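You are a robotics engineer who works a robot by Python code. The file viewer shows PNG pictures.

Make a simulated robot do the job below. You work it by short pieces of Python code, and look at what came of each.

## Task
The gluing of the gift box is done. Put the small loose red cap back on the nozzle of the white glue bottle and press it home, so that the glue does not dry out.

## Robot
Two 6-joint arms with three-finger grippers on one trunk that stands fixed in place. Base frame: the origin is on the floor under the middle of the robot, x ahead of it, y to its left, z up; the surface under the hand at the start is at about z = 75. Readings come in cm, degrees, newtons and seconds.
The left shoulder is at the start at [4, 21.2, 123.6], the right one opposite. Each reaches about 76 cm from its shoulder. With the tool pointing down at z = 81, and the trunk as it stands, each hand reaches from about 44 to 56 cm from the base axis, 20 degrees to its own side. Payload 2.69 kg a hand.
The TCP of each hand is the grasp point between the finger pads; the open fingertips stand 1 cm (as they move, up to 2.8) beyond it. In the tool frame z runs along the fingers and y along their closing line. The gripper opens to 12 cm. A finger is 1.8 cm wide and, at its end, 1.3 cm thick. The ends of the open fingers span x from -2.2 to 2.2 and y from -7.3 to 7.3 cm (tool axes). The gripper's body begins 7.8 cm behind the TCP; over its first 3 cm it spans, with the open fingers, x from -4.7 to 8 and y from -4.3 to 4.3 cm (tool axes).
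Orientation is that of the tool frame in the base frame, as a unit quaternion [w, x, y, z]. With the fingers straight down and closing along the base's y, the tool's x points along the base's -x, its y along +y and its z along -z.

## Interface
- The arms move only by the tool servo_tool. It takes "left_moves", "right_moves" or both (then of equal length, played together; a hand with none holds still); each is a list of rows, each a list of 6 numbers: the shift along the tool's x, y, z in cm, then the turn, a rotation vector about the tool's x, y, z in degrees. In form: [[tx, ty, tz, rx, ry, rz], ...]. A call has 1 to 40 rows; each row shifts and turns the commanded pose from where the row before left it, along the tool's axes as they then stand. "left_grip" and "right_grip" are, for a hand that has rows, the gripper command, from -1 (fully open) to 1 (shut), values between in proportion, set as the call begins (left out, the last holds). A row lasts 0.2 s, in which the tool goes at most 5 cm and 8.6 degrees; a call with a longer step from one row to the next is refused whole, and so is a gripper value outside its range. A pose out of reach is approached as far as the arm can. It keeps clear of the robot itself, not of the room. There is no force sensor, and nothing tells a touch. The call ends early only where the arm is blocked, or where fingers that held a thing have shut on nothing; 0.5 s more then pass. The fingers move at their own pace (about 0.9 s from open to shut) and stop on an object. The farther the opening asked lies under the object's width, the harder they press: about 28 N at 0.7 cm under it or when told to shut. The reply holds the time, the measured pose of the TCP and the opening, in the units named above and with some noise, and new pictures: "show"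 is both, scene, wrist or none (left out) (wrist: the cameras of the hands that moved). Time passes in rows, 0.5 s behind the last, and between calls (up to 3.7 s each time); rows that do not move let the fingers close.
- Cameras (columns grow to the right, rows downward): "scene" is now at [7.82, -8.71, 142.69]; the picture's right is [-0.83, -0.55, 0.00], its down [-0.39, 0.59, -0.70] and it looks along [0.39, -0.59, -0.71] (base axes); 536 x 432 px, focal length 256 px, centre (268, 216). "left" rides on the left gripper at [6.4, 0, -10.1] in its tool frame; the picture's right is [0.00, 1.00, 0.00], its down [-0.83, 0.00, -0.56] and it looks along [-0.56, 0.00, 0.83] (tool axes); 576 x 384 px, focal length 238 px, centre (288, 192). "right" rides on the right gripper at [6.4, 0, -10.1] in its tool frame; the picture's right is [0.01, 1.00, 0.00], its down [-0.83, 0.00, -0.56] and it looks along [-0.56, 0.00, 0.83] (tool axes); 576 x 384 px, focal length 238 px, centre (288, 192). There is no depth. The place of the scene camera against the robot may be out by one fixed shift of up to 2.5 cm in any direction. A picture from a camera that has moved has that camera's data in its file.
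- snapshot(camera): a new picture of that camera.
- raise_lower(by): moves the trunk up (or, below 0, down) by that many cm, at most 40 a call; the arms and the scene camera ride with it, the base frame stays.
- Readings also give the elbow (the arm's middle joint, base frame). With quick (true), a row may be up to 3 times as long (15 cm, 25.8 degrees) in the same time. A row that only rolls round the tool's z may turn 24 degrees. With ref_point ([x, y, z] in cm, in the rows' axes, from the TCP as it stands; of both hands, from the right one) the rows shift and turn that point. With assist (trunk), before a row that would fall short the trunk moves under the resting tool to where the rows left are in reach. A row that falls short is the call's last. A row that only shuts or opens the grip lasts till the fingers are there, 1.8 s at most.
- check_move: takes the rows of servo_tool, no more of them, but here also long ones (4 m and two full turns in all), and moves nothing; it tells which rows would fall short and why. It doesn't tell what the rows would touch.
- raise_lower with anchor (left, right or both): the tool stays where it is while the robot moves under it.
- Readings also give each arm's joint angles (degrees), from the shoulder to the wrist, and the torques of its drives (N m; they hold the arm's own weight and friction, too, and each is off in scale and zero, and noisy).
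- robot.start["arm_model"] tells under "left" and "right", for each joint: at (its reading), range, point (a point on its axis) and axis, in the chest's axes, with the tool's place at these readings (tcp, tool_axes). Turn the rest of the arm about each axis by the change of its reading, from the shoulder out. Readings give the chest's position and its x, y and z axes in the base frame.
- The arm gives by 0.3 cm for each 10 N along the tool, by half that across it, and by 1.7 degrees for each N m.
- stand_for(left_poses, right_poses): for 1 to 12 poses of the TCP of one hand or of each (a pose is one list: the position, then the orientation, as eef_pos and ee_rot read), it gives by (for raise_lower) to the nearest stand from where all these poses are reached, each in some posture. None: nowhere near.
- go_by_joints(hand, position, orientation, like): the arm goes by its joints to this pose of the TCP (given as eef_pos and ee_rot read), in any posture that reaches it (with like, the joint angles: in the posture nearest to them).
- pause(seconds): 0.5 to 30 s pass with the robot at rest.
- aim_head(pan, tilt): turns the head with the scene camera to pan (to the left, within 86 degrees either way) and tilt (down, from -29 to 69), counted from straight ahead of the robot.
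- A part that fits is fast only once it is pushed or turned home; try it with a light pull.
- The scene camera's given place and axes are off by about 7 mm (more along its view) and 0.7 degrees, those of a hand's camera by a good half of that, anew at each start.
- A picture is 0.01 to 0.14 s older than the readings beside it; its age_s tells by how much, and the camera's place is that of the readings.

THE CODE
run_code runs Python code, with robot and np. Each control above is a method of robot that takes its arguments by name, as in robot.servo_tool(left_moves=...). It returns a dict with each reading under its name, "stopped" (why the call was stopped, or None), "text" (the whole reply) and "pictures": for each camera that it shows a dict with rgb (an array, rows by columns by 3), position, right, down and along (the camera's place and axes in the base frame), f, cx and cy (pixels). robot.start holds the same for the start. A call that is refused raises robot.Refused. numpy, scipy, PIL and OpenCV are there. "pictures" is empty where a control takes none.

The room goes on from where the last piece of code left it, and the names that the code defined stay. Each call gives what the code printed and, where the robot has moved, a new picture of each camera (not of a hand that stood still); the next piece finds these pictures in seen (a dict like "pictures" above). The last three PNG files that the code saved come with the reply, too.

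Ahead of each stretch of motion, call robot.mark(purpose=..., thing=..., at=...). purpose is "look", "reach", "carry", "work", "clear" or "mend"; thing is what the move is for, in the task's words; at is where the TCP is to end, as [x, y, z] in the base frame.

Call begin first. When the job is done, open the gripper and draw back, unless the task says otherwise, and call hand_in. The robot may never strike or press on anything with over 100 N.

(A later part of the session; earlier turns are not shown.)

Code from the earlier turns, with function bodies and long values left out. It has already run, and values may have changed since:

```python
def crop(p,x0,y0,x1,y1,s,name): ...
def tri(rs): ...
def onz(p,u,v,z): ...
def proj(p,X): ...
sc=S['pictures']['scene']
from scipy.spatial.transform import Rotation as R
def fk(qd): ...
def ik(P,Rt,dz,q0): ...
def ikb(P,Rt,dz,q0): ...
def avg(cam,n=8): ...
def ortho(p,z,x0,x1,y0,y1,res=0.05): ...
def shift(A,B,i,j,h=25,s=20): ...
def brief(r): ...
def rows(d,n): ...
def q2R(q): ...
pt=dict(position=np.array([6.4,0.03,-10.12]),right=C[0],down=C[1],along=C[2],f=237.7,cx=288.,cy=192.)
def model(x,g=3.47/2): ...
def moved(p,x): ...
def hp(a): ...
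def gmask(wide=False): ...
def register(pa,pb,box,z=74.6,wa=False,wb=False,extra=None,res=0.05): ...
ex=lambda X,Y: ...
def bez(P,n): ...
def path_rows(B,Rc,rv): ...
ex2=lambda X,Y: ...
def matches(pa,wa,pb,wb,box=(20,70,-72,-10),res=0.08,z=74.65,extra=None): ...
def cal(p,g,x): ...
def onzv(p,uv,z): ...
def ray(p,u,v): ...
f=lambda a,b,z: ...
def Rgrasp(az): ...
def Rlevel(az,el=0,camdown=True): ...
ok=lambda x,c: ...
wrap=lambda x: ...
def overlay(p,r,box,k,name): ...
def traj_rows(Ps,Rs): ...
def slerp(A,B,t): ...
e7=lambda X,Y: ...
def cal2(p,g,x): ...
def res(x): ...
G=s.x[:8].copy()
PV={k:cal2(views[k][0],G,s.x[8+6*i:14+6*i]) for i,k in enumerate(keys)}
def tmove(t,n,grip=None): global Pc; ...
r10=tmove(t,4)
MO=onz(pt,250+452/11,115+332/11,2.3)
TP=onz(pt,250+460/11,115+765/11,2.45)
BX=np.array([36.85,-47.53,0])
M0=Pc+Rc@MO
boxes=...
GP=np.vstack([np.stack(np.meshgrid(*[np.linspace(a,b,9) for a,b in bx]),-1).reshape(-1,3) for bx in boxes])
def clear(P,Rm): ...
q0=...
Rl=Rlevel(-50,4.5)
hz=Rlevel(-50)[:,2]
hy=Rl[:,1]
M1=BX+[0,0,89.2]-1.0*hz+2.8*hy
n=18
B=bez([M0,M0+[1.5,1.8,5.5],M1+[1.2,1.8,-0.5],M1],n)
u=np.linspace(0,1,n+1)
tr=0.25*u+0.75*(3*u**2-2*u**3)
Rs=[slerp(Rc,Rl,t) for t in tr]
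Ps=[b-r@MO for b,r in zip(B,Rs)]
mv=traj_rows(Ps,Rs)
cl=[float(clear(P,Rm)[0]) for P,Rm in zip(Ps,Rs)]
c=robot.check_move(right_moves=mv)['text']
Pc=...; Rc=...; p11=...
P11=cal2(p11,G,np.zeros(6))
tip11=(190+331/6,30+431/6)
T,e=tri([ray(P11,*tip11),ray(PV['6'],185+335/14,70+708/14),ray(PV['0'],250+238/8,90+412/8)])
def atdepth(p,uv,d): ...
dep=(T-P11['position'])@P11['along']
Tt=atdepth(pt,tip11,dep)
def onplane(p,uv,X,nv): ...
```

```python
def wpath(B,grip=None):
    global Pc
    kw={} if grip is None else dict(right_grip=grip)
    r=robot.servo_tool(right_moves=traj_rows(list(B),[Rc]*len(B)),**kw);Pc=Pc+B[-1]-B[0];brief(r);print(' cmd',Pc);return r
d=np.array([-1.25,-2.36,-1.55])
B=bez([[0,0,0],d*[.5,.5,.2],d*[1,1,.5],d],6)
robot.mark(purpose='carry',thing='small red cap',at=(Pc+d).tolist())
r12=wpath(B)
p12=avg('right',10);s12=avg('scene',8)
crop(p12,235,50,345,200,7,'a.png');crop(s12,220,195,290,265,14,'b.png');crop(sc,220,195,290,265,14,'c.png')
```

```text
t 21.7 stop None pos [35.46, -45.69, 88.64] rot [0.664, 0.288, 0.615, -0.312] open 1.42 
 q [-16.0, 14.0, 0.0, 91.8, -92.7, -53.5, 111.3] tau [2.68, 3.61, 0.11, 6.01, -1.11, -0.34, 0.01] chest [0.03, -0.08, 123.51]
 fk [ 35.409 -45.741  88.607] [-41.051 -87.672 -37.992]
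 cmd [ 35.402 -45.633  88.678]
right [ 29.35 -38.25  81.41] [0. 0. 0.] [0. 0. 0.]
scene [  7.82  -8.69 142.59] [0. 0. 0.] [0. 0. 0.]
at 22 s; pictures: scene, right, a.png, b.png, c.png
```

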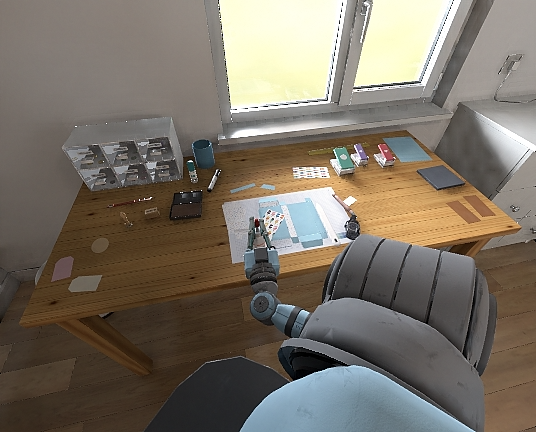

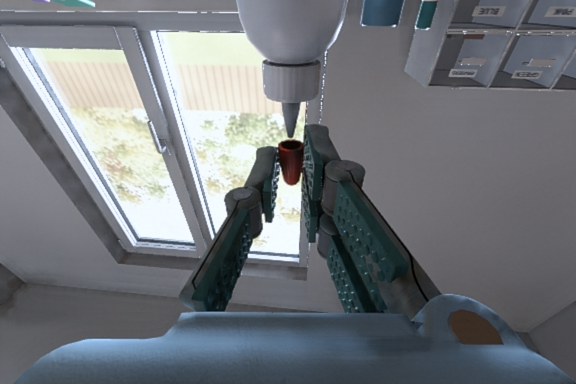

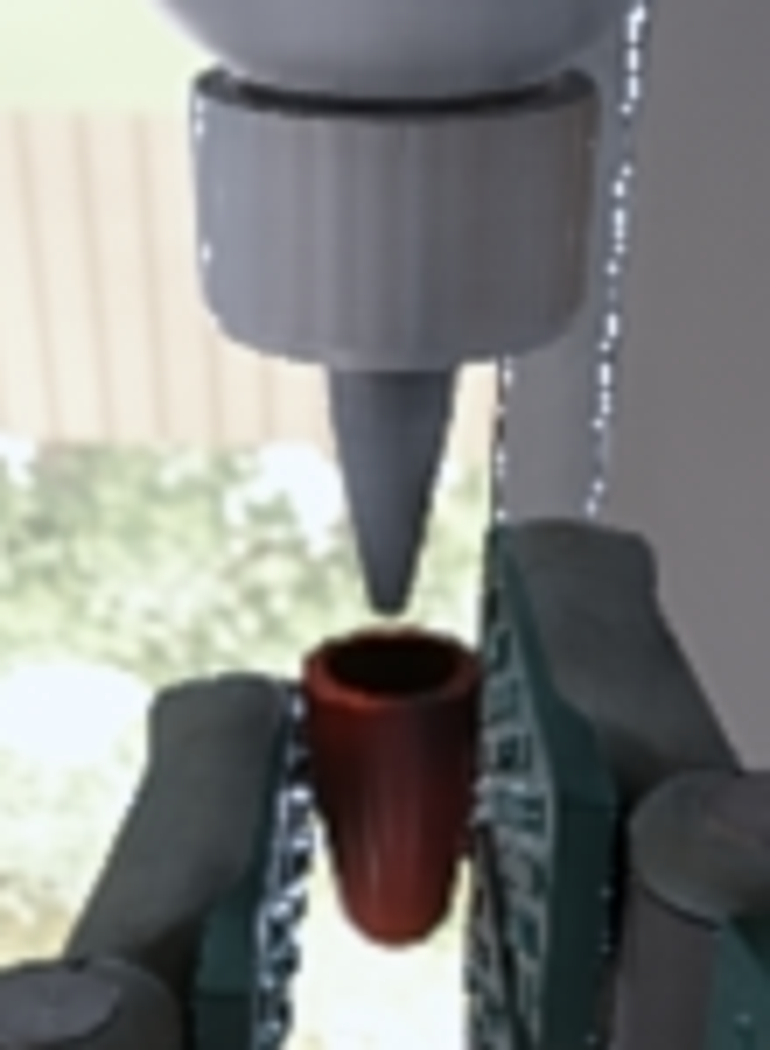

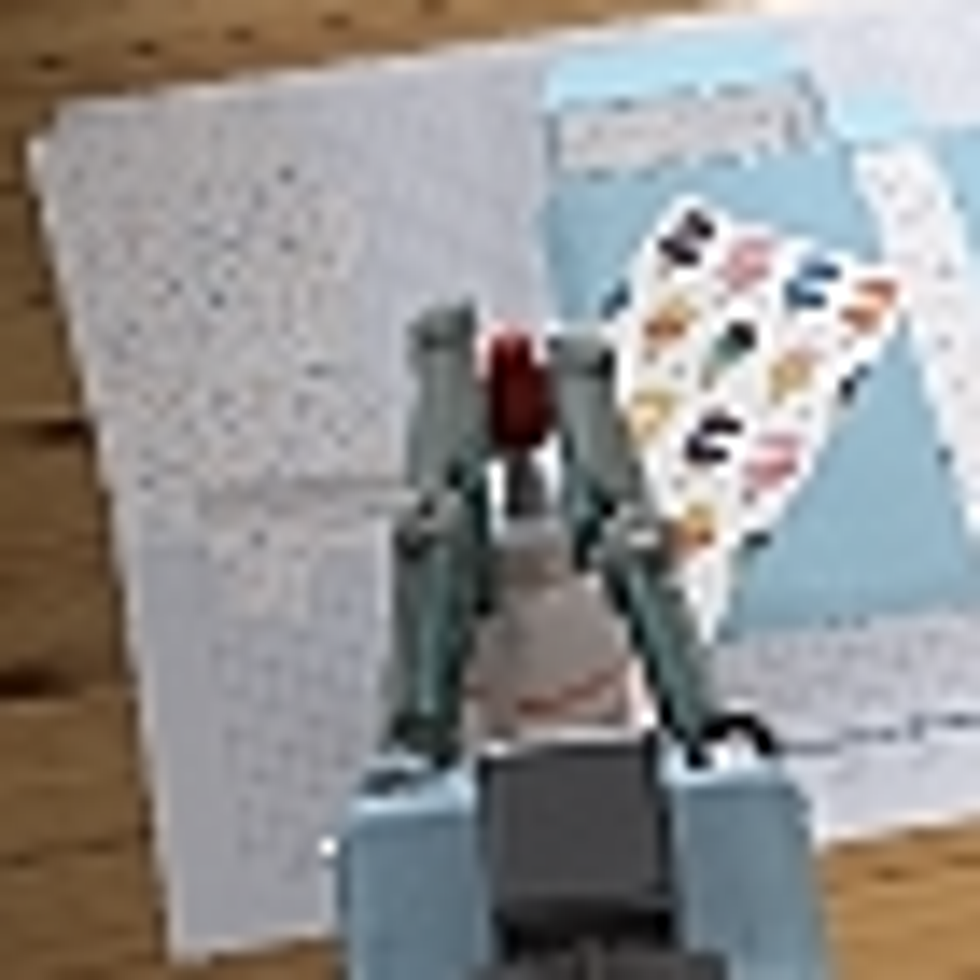

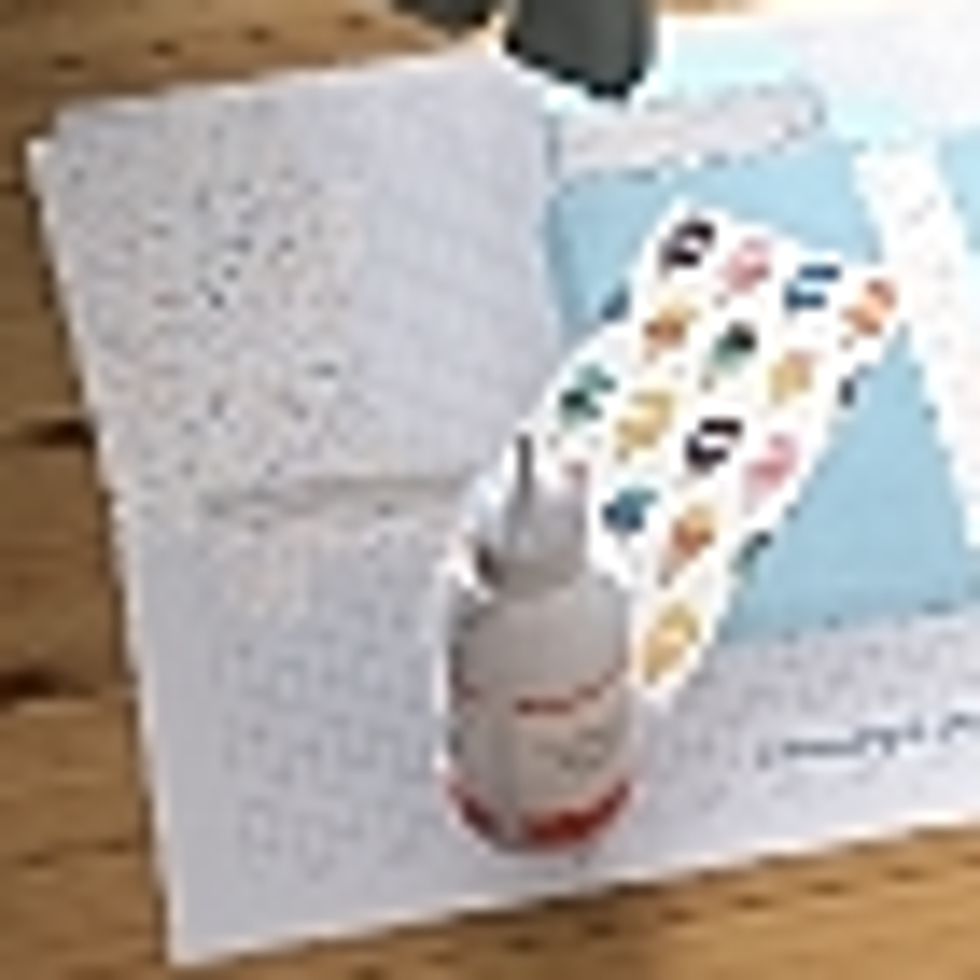

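```python
P12=cal2(p12,G,np.zeros(6));tip12=(235+388/7,50+612/7)
T2,e=tri([ray(P11,*tip11),ray(P12,*tip12)]);print(T2,e,atdepth(pt,tip12,(T2-P12['position'])@P12['along']),atdepth(pt,tip12,(T-P12['position'])@P12['along']))
d=np.array([0,0,-1.42])-0.03*hy
robot.mark(purpose='carry',thing='small red cap',at=(Pc+d).tolist())
r13=tmove(Rc.T@d,5)
p13=avg('right',10);s13=avg('scene',8)
crop(p13,235,60,345,200,7,'a.png');crop(s13,220,195,290,265,14,'b.png')
```

```text
[ 36.628 -47.059  86.762] [0.03, 0.03] [1.882 0.167 1.722] [1.723 0.172 2.139]
t 23.1 stop None pos [35.45, -45.7, 87.13] rot [0.665, 0.287, 0.615, -0.311] open 1.42 
 q [-14.8, 13.2, 0.0, 87.2, -96.2, -53.6, 115.7] tau [3.68, 3.23, 0.2, 5.9, -1.12, -0.65, -0.01] chest [0.03, -0.08, 123.51]
 fk [ 35.419 -45.762  87.196] [-41.135 -87.814 -38.011]
right [ 29.34 -38.3   79.86] [0. 0. 0.] [0. 0. 0.]
scene [  7.82  -8.69 142.59] [0. 0. 0.] [0. 0. 0.]
at 23 s; pictures: scene, right, a.png, b.png
```

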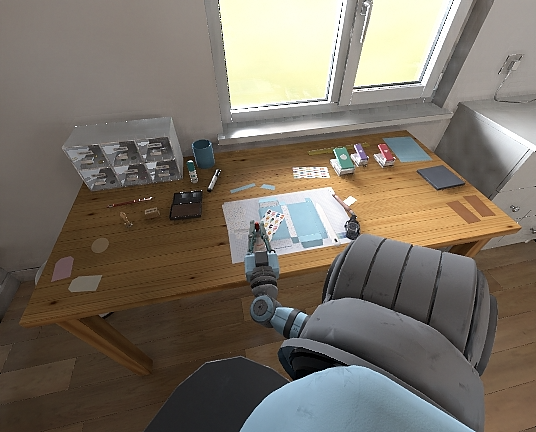

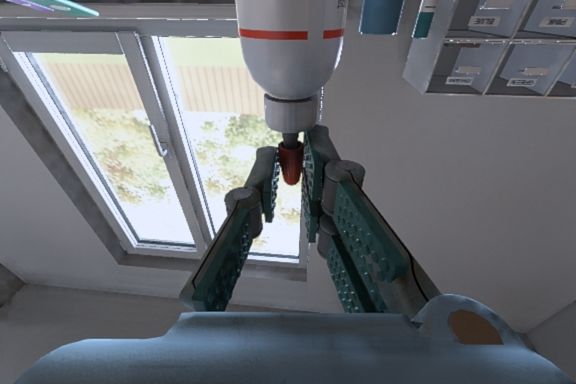

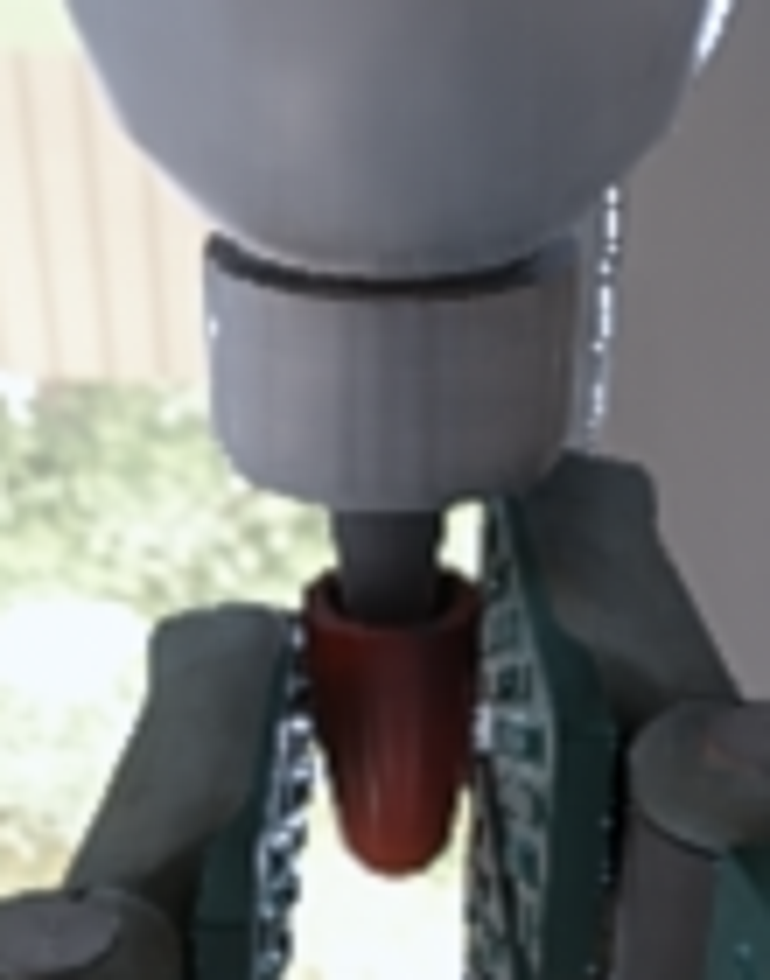

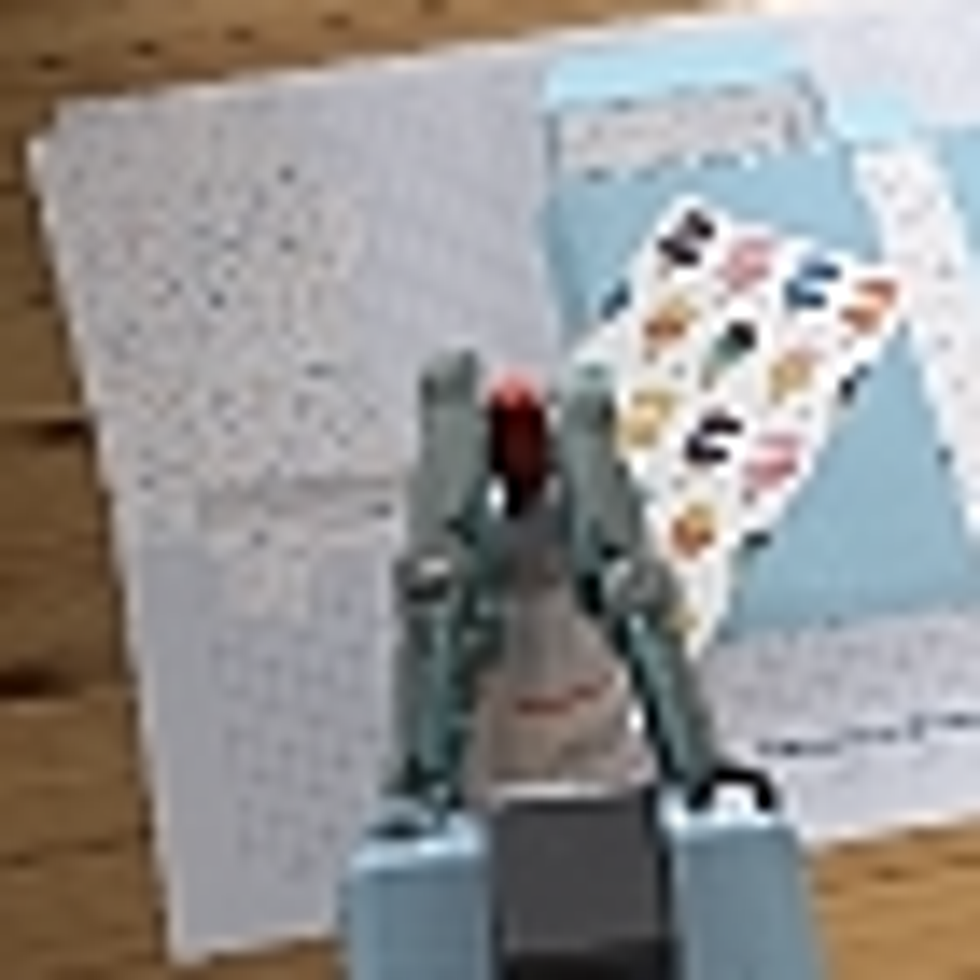

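```python
robot.mark(purpose='carry',thing='small red cap',at=Pc.tolist())
r14=tmove([0,0,0],1,0.67)
p14=avg('right',10);s14=avg('scene',8)
crop(p14,235,60,345,200,7,'a.png');crop(s14,220,195,290,265,14,'b.png')
```

```text
t 23.6 stop None pos [35.45, -45.63, 87.19] rot [0.665, 0.288, 0.615, -0.311] open 1.96 
 q [-14.9, 13.2, 0.0, 87.5, -96.0, -53.5, 115.3] tau [3.14, 3.61, 0.22, 5.54, -1.17, -0.58, 0.06] chest [0.03, -0.08, 123.51]
 fk [ 35.427 -45.717  87.248] [-41.131 -87.707 -37.884]
right [ 29.28 -38.27  79.98] [0. 0. 0.] [0. 0. 0.]
scene [  7.81  -8.69 142.59] [0. 0. 0.] [0. 0. 0.]
at 24 s; pictures: scene, right, a.png, b.png
```

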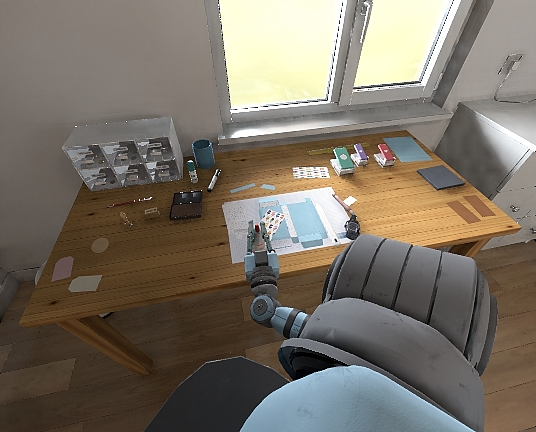

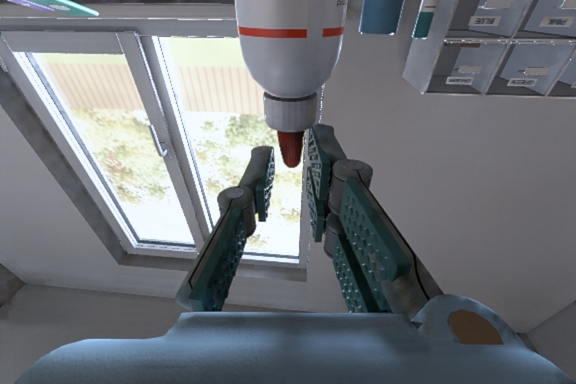

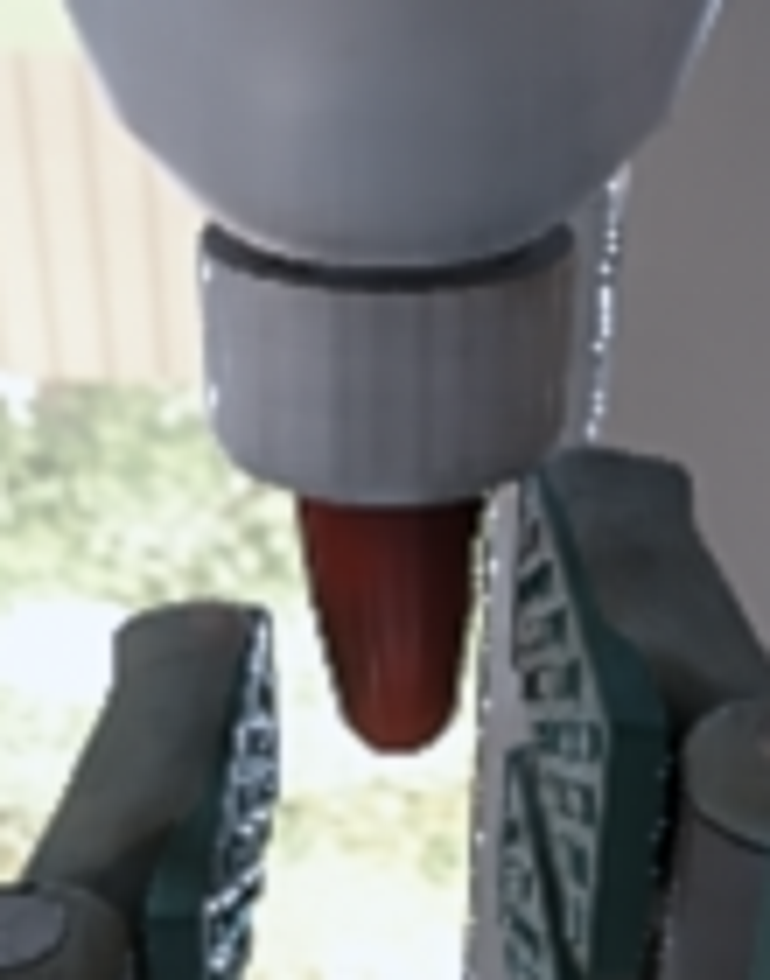

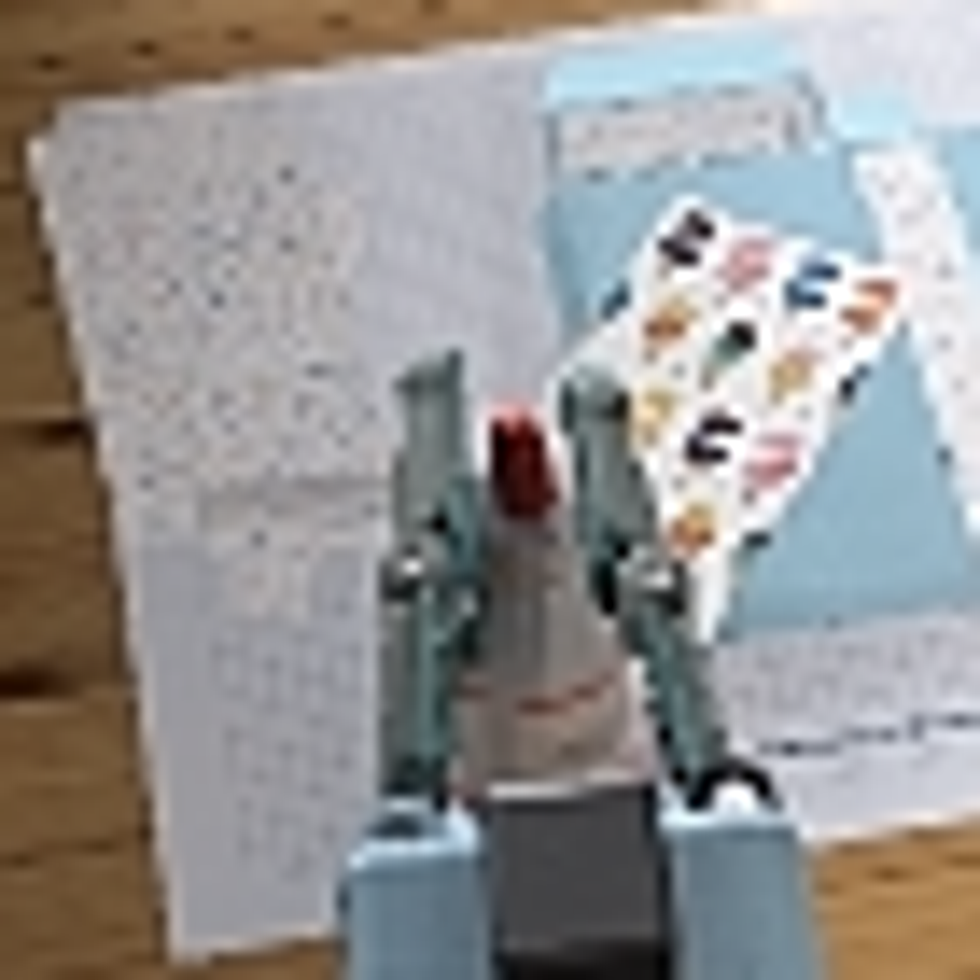

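```python
CT=onz(pt,235+396/7,60+755/7,2.4-0.33)+[-0.03,0,0.33];print(CT)
Wtop=Pc+Rc@CT;print(Wtop)
Rp=Rlevel(-50,0);F=np.array([2.17,0.23+0.98+0.58,2.0])
F0=Pc+Rc@F;F1=Wtop+[0,0,0.3];d=F1-F0;print(d,d@hy,d@hz)
hs=[0,0,0,.04,.2,.58,.9,1];zs=np.array([0,.55,1.35,2.15,2.75,3.0,2.95,2.75])/2.75
Rs=[slerp(Rc,Rp,t) for t in np.linspace(0,1,8)]
Ps=[F0+d*[a,a,b]-r@F for a,b,r in zip(hs,zs,Rs)]
robot.mark(purpose='reach',thing='top of the small red cap',at=Ps[-1].tolist())
r15=robot.servo_tool(right_moves=traj_rows(Ps,Rs));brief(r15);Pc,Rc=Ps[-1],Rp;print(Pc)
p15=avg('right',10);s15=avg('scene',8)
crop(p15,255,30,385,170,7,'a.png');crop(s15,220,195,290,265,14,'b.png')
```

```text
[-0.115  0.256  2.4  ]
[ 37.108 -47.314  87.561]
[-1.034 -1.154  2.609] -1.533857269815179 0.21950495219205612
t 25.3 stop None pos [34.36, -46.96, 90.06] rot [0.643, 0.298, 0.64, -0.297] open 1.96 
 q [-20.2, 19.0, 0.0, 101.2, -79.2, -54.1, 102.2] tau [3.06, 3.84, 0.33, 5.65, -1.23, -0.24, 0.01] chest [0.03, -0.09, 123.51]
 fk [ 34.388 -47.051  90.058] [-38.838 -84.037 -38.987]
[ 34.451 -46.932  90.031]
right [ 27.94 -39.14  83.39] [0. 0. 0.] [0. 0. 0.]
scene [  7.81  -8.69 142.59] [0. 0. 0.] [0. 0. 0.]
at 25 s; pictures: scene, right, a.png, b.png
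```

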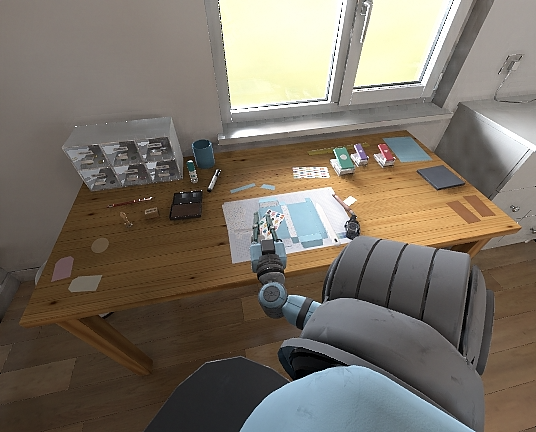

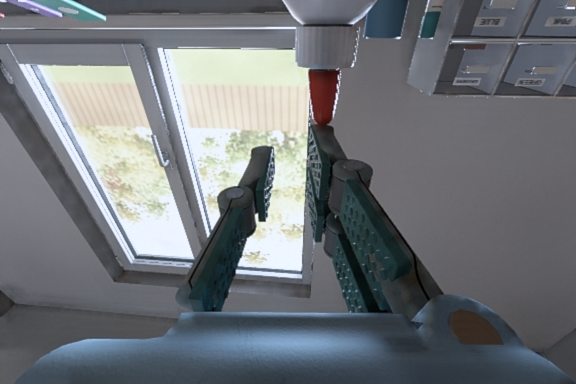

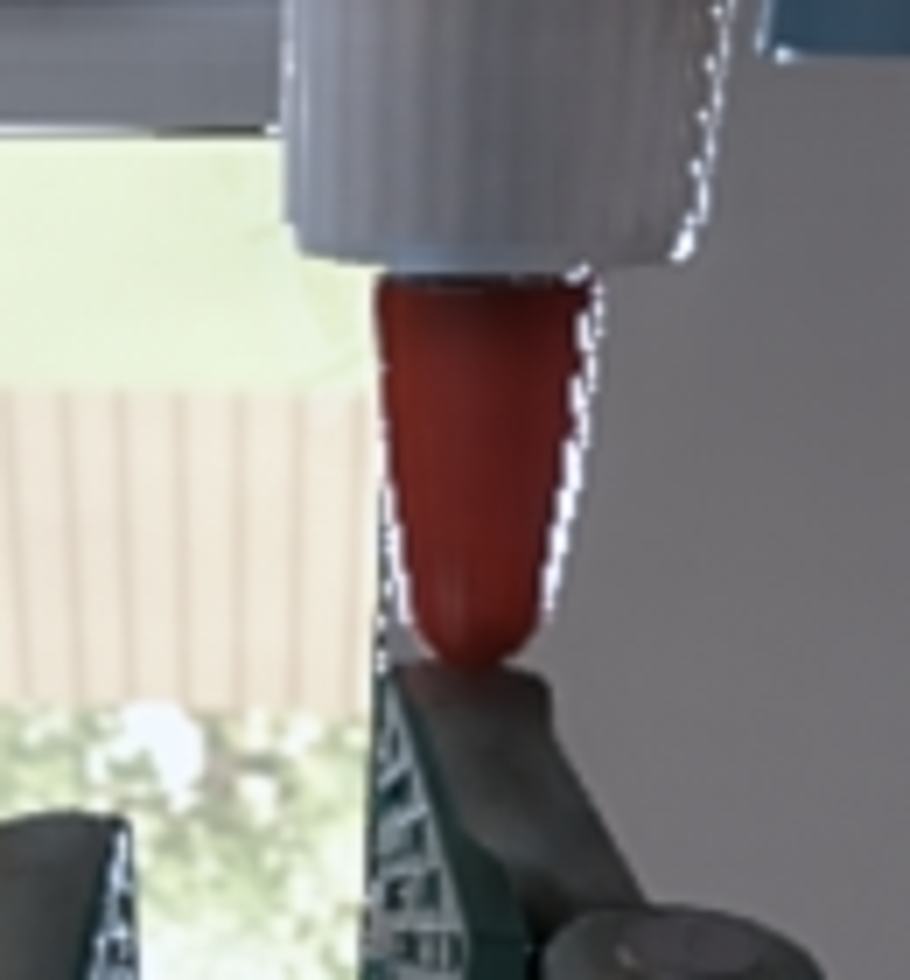

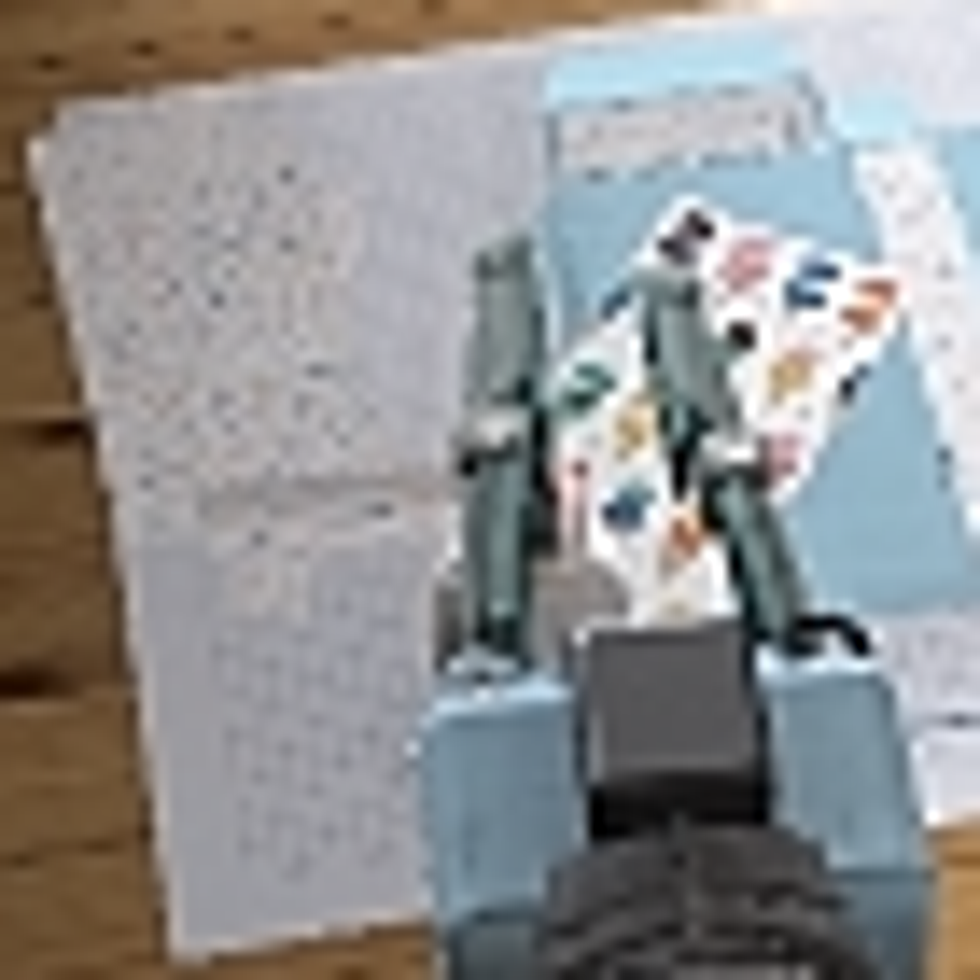

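```python
def jac(r):
    q=np.array(r['right_joint angles'],float);J=[]
    for i in range(7):
        a=q.copy();a[i]+=.1;p,Rm,_=fk(a);p0,Rm0,_=fk(q);J.append((p+Rm@F-p0-Rm0@F)/100/np.radians(.1))
    return np.array(J)
def force(r,rb):
    J=jac(r);dt=np.array(r['right_joint torques'])-rb['right_joint torques']
    print(' dtau',dt,'Jz',J[:,2],'F on hand',-np.linalg.lstsq(J,dt,rcond=None)[0])
t=[0.72,0,0]
robot.mark(purpose='work',thing='small red cap',at=(Pc+Rc@t).tolist())
r16=tmove(t,5);force(r16,r15);print(Pc)
p16=avg('right',10)
crop(p16,255,30,385,170,7,'a.png')
```

```text
t 26.6 stop None pos [34.45, -46.87, 89.67] rot [0.649, 0.298, 0.633, -0.298] open 1.94 
 q [-19.4, 18.2, 0.0, 98.9, -81.9, -53.7, 104.8] tau [-0.94, 0.1, 0.24, 1.15, 1.01, 0.97, -0.13] chest [-0.17, 0.19, 123.53]
 fk [ 34.343 -46.725  89.601] [-39.024 -84.833 -39.053]
 dtau [-4.   -3.74 -0.09 -4.5   2.24  1.21 -0.14] Jz [ 0.333  0.247 -0.     0.361 -0.177 -0.06   0.018] F on hand [-1.035 -1.952 13.367]
[ 34.451 -46.932  89.311]
right [ 28.05 -39.16  83.01] [0. 0. 0.] [0. 0. 0.]
at 27 s; pictures: scene, right, a.png
```

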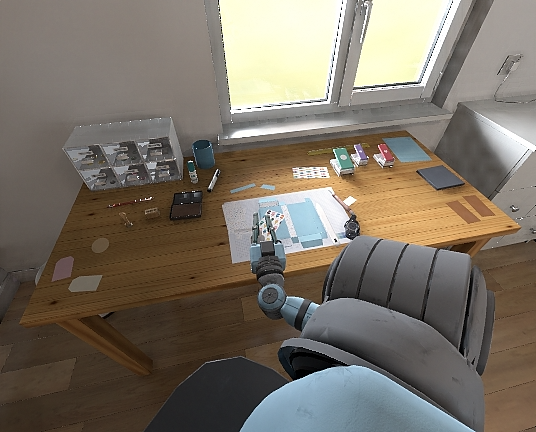

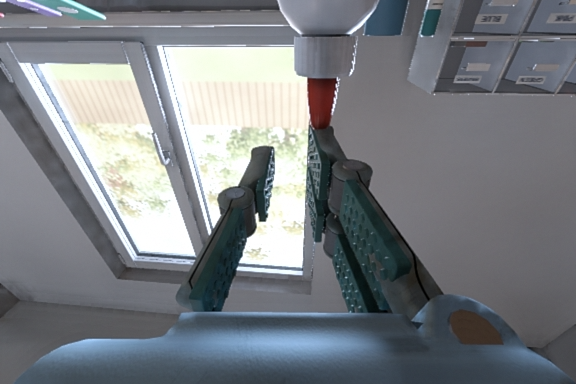

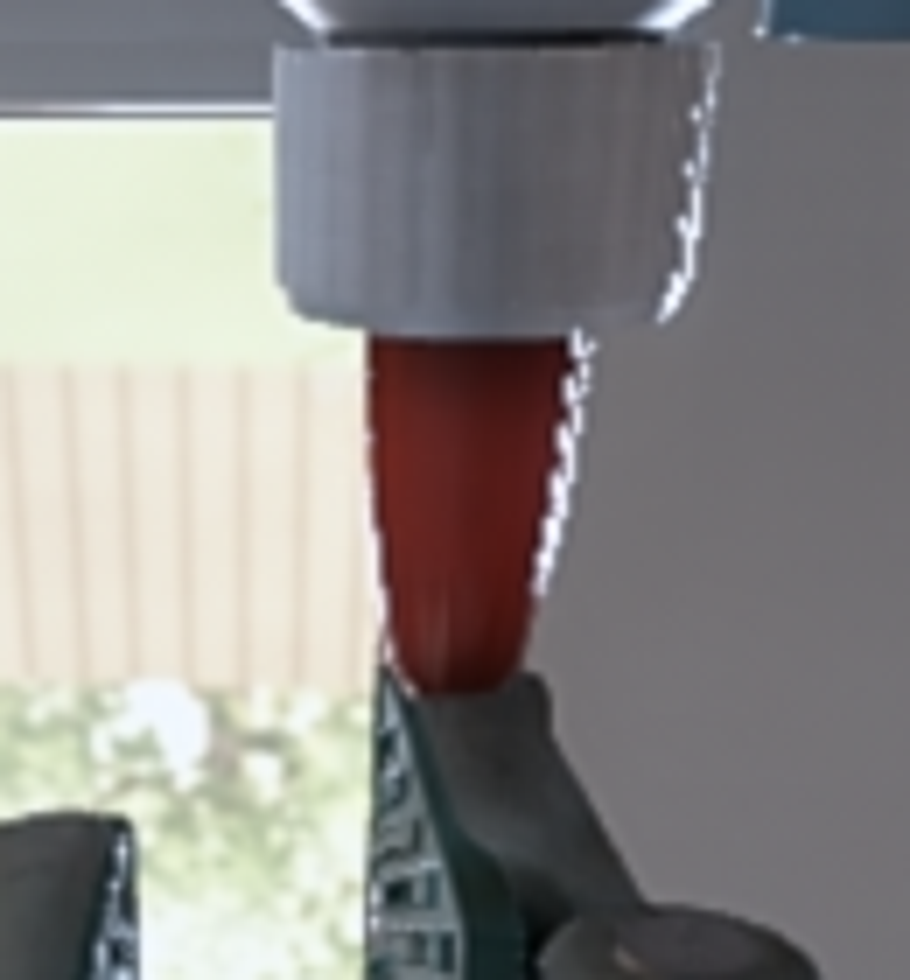

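```python
t=[0.33,0,0]
robot.mark(purpose='work',thing='small red cap',at=(Pc+Rc@t).tolist())
r17=tmove(t,3);force(r17,r15);print(Pc)
p17=avg('right',10)
crop(p17,255,30,385,170,7,'a.png')
```

```text
t 27.4 stop None pos [34.41, -46.81, 89.66] rot [0.65, 0.298, 0.632, -0.3] open 1.94 
 q [-19.3, 17.9, 0.0, 98.5, -82.8, -53.7, 105.3] tau [-3.35, -1.42, 0.16, -0.65, 2.23, 1.54, -0.21] chest [-0.16, 0.3, 123.45]
 fk [ 34.339 -46.531  89.483] [-39.258 -85.093 -38.918]
 dtau [-6.41 -5.26 -0.17 -6.3   3.46  1.78 -0.22] Jz [ 0.333  0.246  0.     0.362 -0.177 -0.062  0.018] F on hand [ 0.178 -3.243 18.78 ]
[ 34.451 -46.932  88.981]
right [ 28.02 -39.03  82.92] [0. 0. 0.] [0. 0. 0.]
at 27 s; pictures: scene, right, a.png
```

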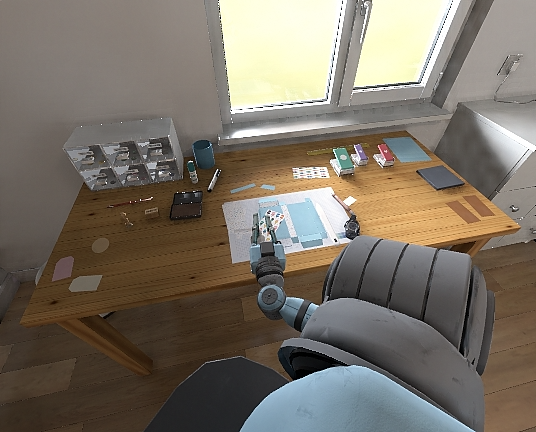

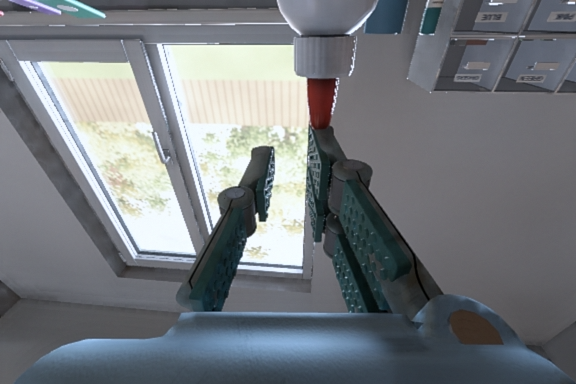

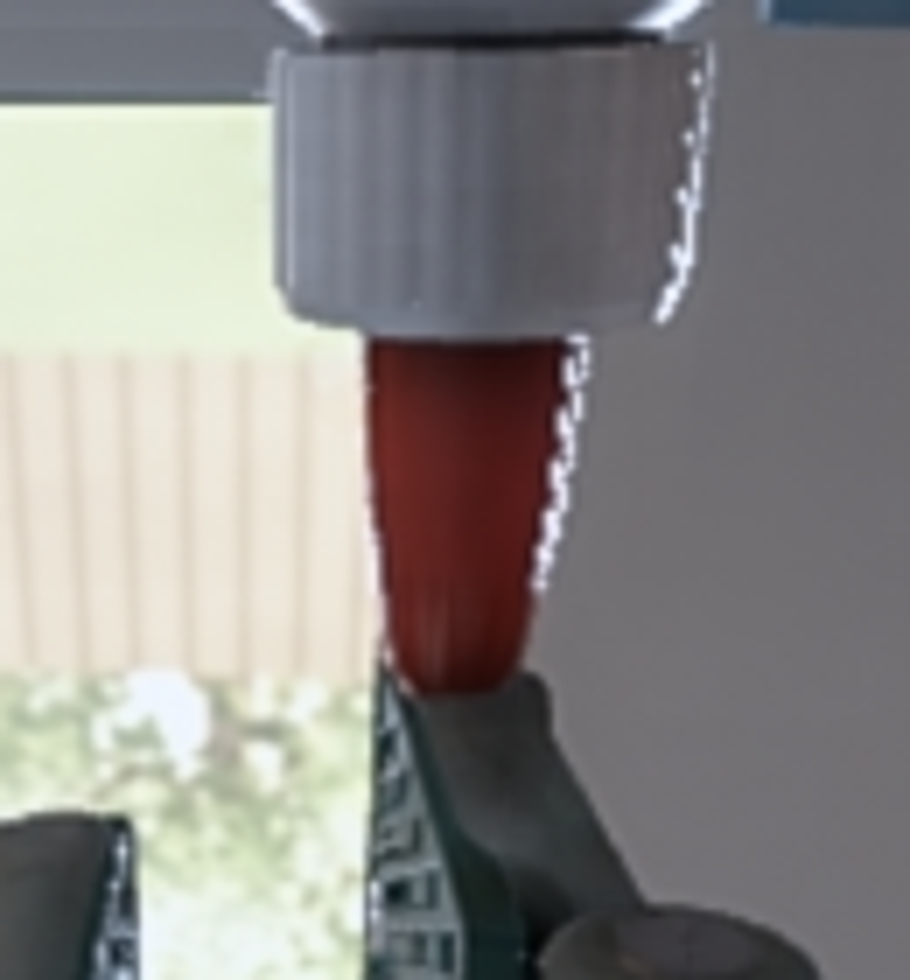

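```python
t=[-1.05,0,0]
robot.mark(purpose='clear',thing='small red cap',at=(Pc+Rc@t).tolist())
r18=tmove(t,3);force(r18,r15);print(Pc)
p18=avg('right',10)
crop(p18,255,30,385,170,7,'a.png')
```

```text
t 28.3 stop None pos [34.58, -46.95, 89.99] rot [0.642, 0.299, 0.64, -0.298] open 1.99 
 q [-20.1, 18.8, 0.0, 101.4, -79.0, -54.1, 101.7] tau [2.28, 4.6, 0.52, 5.7, -1.16, -0.14, -0.01] chest [0.06, 0.05, 123.44]
 fk [ 34.475 -46.804  90.013] [-38.832 -83.893 -39.032]
 dtau [-0.78  0.76  0.19  0.05  0.07  0.1  -0.02] Jz [ 0.331  0.245  0.     0.361 -0.18  -0.048  0.018] F on hand [ 1.445  1.062 -0.539]
[ 34.451 -46.932  90.031]
right [ 28.07 -39.05  83.53] [0. 0. 0.] [0. 0. 0.]
at 28 s; pictures: scene, right, a.png
```

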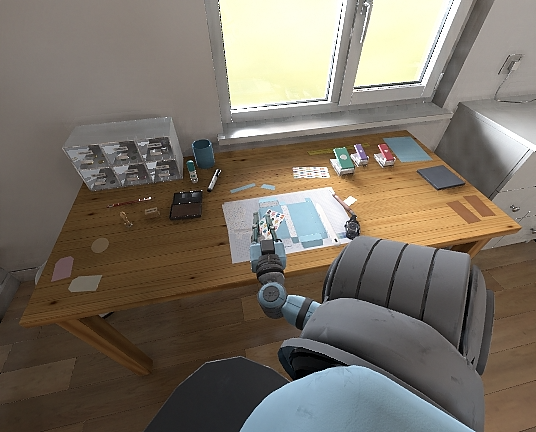

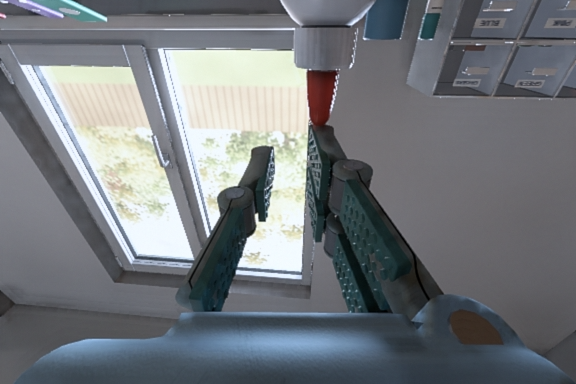

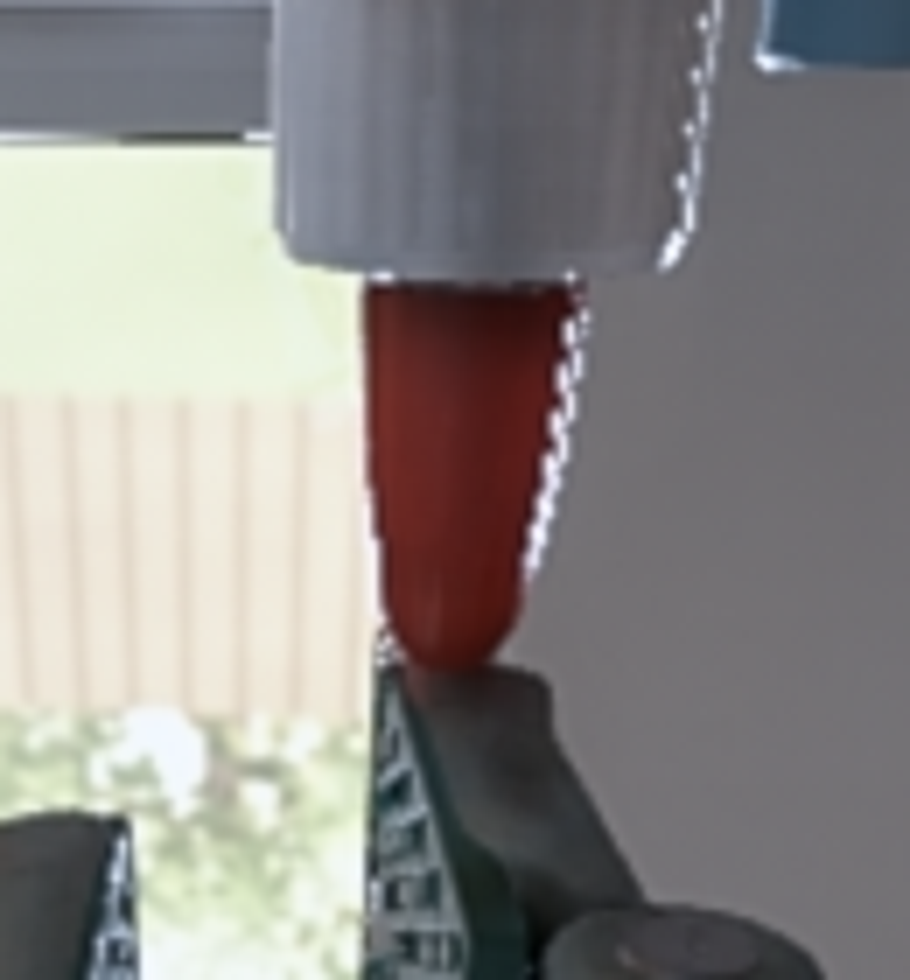

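```python
Gp=np.array([0.87,0.23,2.0]);G0=Pc+Rc@Gp
Rq=Rc@R.from_rotvec(np.radians([0,0,4.5])).as_matrix()
ys=np.array([0,.3,.85,1.3,1.45,1.45,1.45,1.45]);zs=np.array([0,0,0,.25,.9,1.7,2.35,2.65])
Rs=[slerp(Rc,Rq,t) for t in np.clip(np.arange(8)/5,0,1)]
Ps=[G0+hy*a-[0,0,b]-r@Gp for a,b,r in zip(ys,zs,Rs)]
robot.mark(purpose='reach',thing='small red cap',at=Ps[-1].tolist())
r19=robot.servo_tool(right_moves=traj_rows(Ps,Rs));brief(r19);Pc,Rc=Ps[-1],Rq;print(Pc)
p19=avg('right',10);s19=avg('scene',8)
crop(p19,235,60,345,200,7,'a.png');crop(s19,220,195,290,265,14,'b.png')
```

```text
t 30.0 stop None pos [35.48, -45.98, 87.17] rot [0.652, 0.325, 0.628, -0.274] open 1.99 
 q [-16.2, 14.7, 0.0, 92.7, -86.2, -52.1, 111.8] tau [2.87, 4.14, 0.15, 5.99, -1.14, -0.25, 0.0] chest [0.05, 0.06, 123.45]
 fk [ 35.501 -45.922  87.21 ] [-35.945 -85.519 -42.664]
[ 35.51  -46.044  87.36 ]
right [ 29.41 -37.89  80.84] [0. 0. 0.] [0. 0. 0.]
scene [  7.83  -8.7  142.59] [0. 0. 0.] [0. 0. 0.]
at 30 s; pictures: scene, right, a.png, b.png
```

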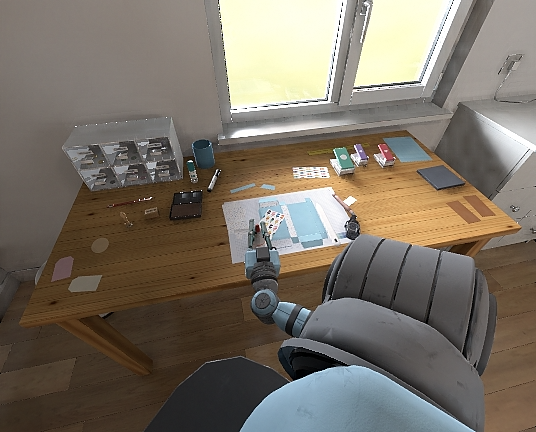

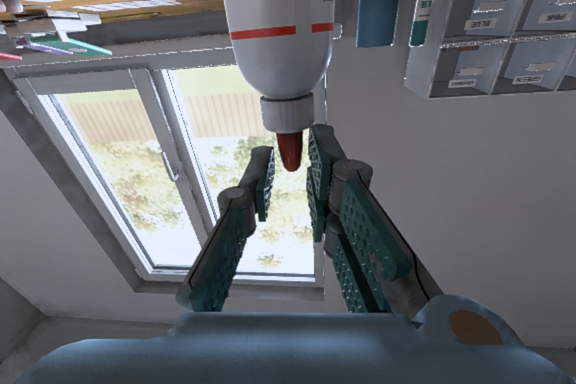

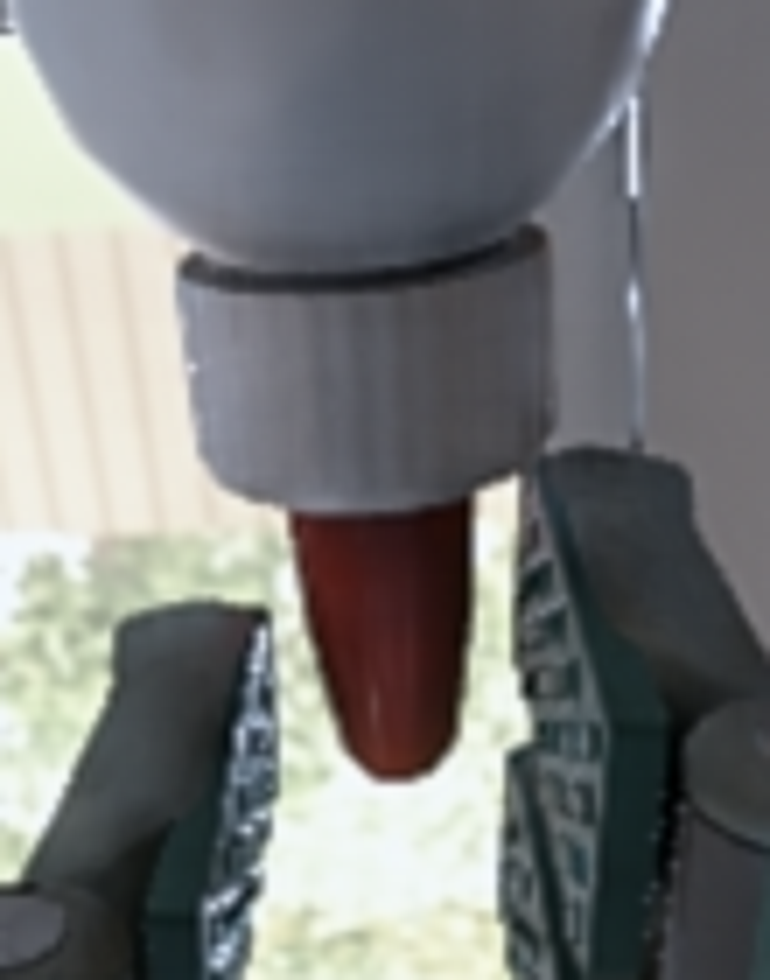

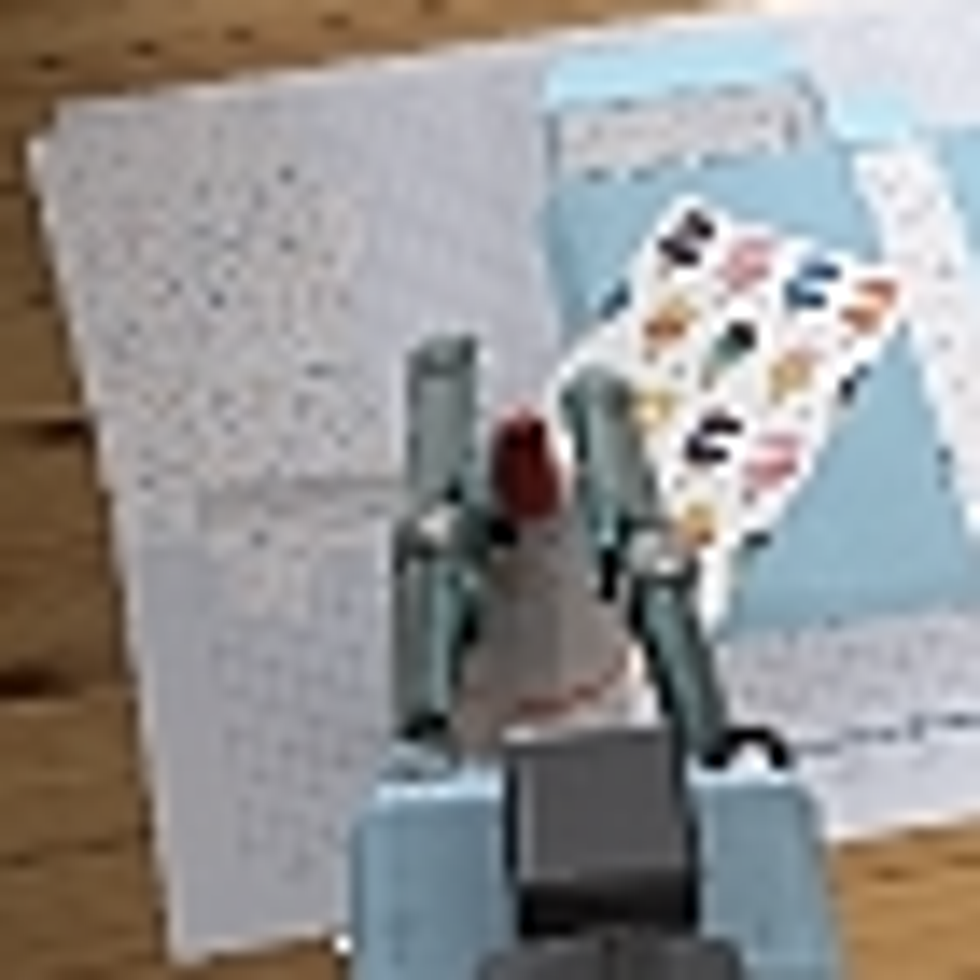

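```python
robot.mark(purpose='work',thing='small red cap',at=(Pc+[0,0,.5]).tolist())
r20=tmove([0,-0.06,0],2,0.825)
p20=avg('right',10)
r21=tmove(Rc.T@[0,0,0.5],3)
p21=avg('right',10);s21=avg('scene',8)
crop(p20,210,0,410,200,5,'a.png');crop(p21,210,0,410,200,5,'b.png');crop(s21,220,195,290,265,14,'c.png')
```

```text
t 31.0 stop None pos [35.63, -46.09, 87.2] rot [0.652, 0.325, 0.629, -0.273] open 1.27 
 q [-16.0, 14.8, 0.0, 92.6, -86.0, -52.1, 111.7] tau [3.43, 3.76, 0.24, 5.48, -1.12, -0.33, 0.03] chest [0.03, 0.08, 123.45]
 fk [ 35.585 -45.976  87.244] [-35.951 -85.519 -42.727]
right [ 29.55 -37.96  80.83] [0. 0. 0.] [0. 0. 0.]
t 31.9 stop None pos [35.62, -45.97, 87.7] rot [0.651, 0.326, 0.629, -0.274] open 1.27 
 q [-16.3, 15.2, 0.0, 94.0, -84.7, -52.3, 110.3] tau [4.14, 3.38, 0.42, 5.86, -1.45, -0.39, 0.05] chest [0.05, 0.06, 123.45]
 fk [ 35.616 -46.056  87.726] [-35.937 -85.489 -42.771]
right [ 29.48 -37.94  81.43] [0. 0. 0.] [0. 0. 0.]
scene [  7.83  -8.7  142.59] [0. 0. 0.] [0. 0. 0.]
at 32 s; pictures: scene, right, a.png, b.png, c.png
```

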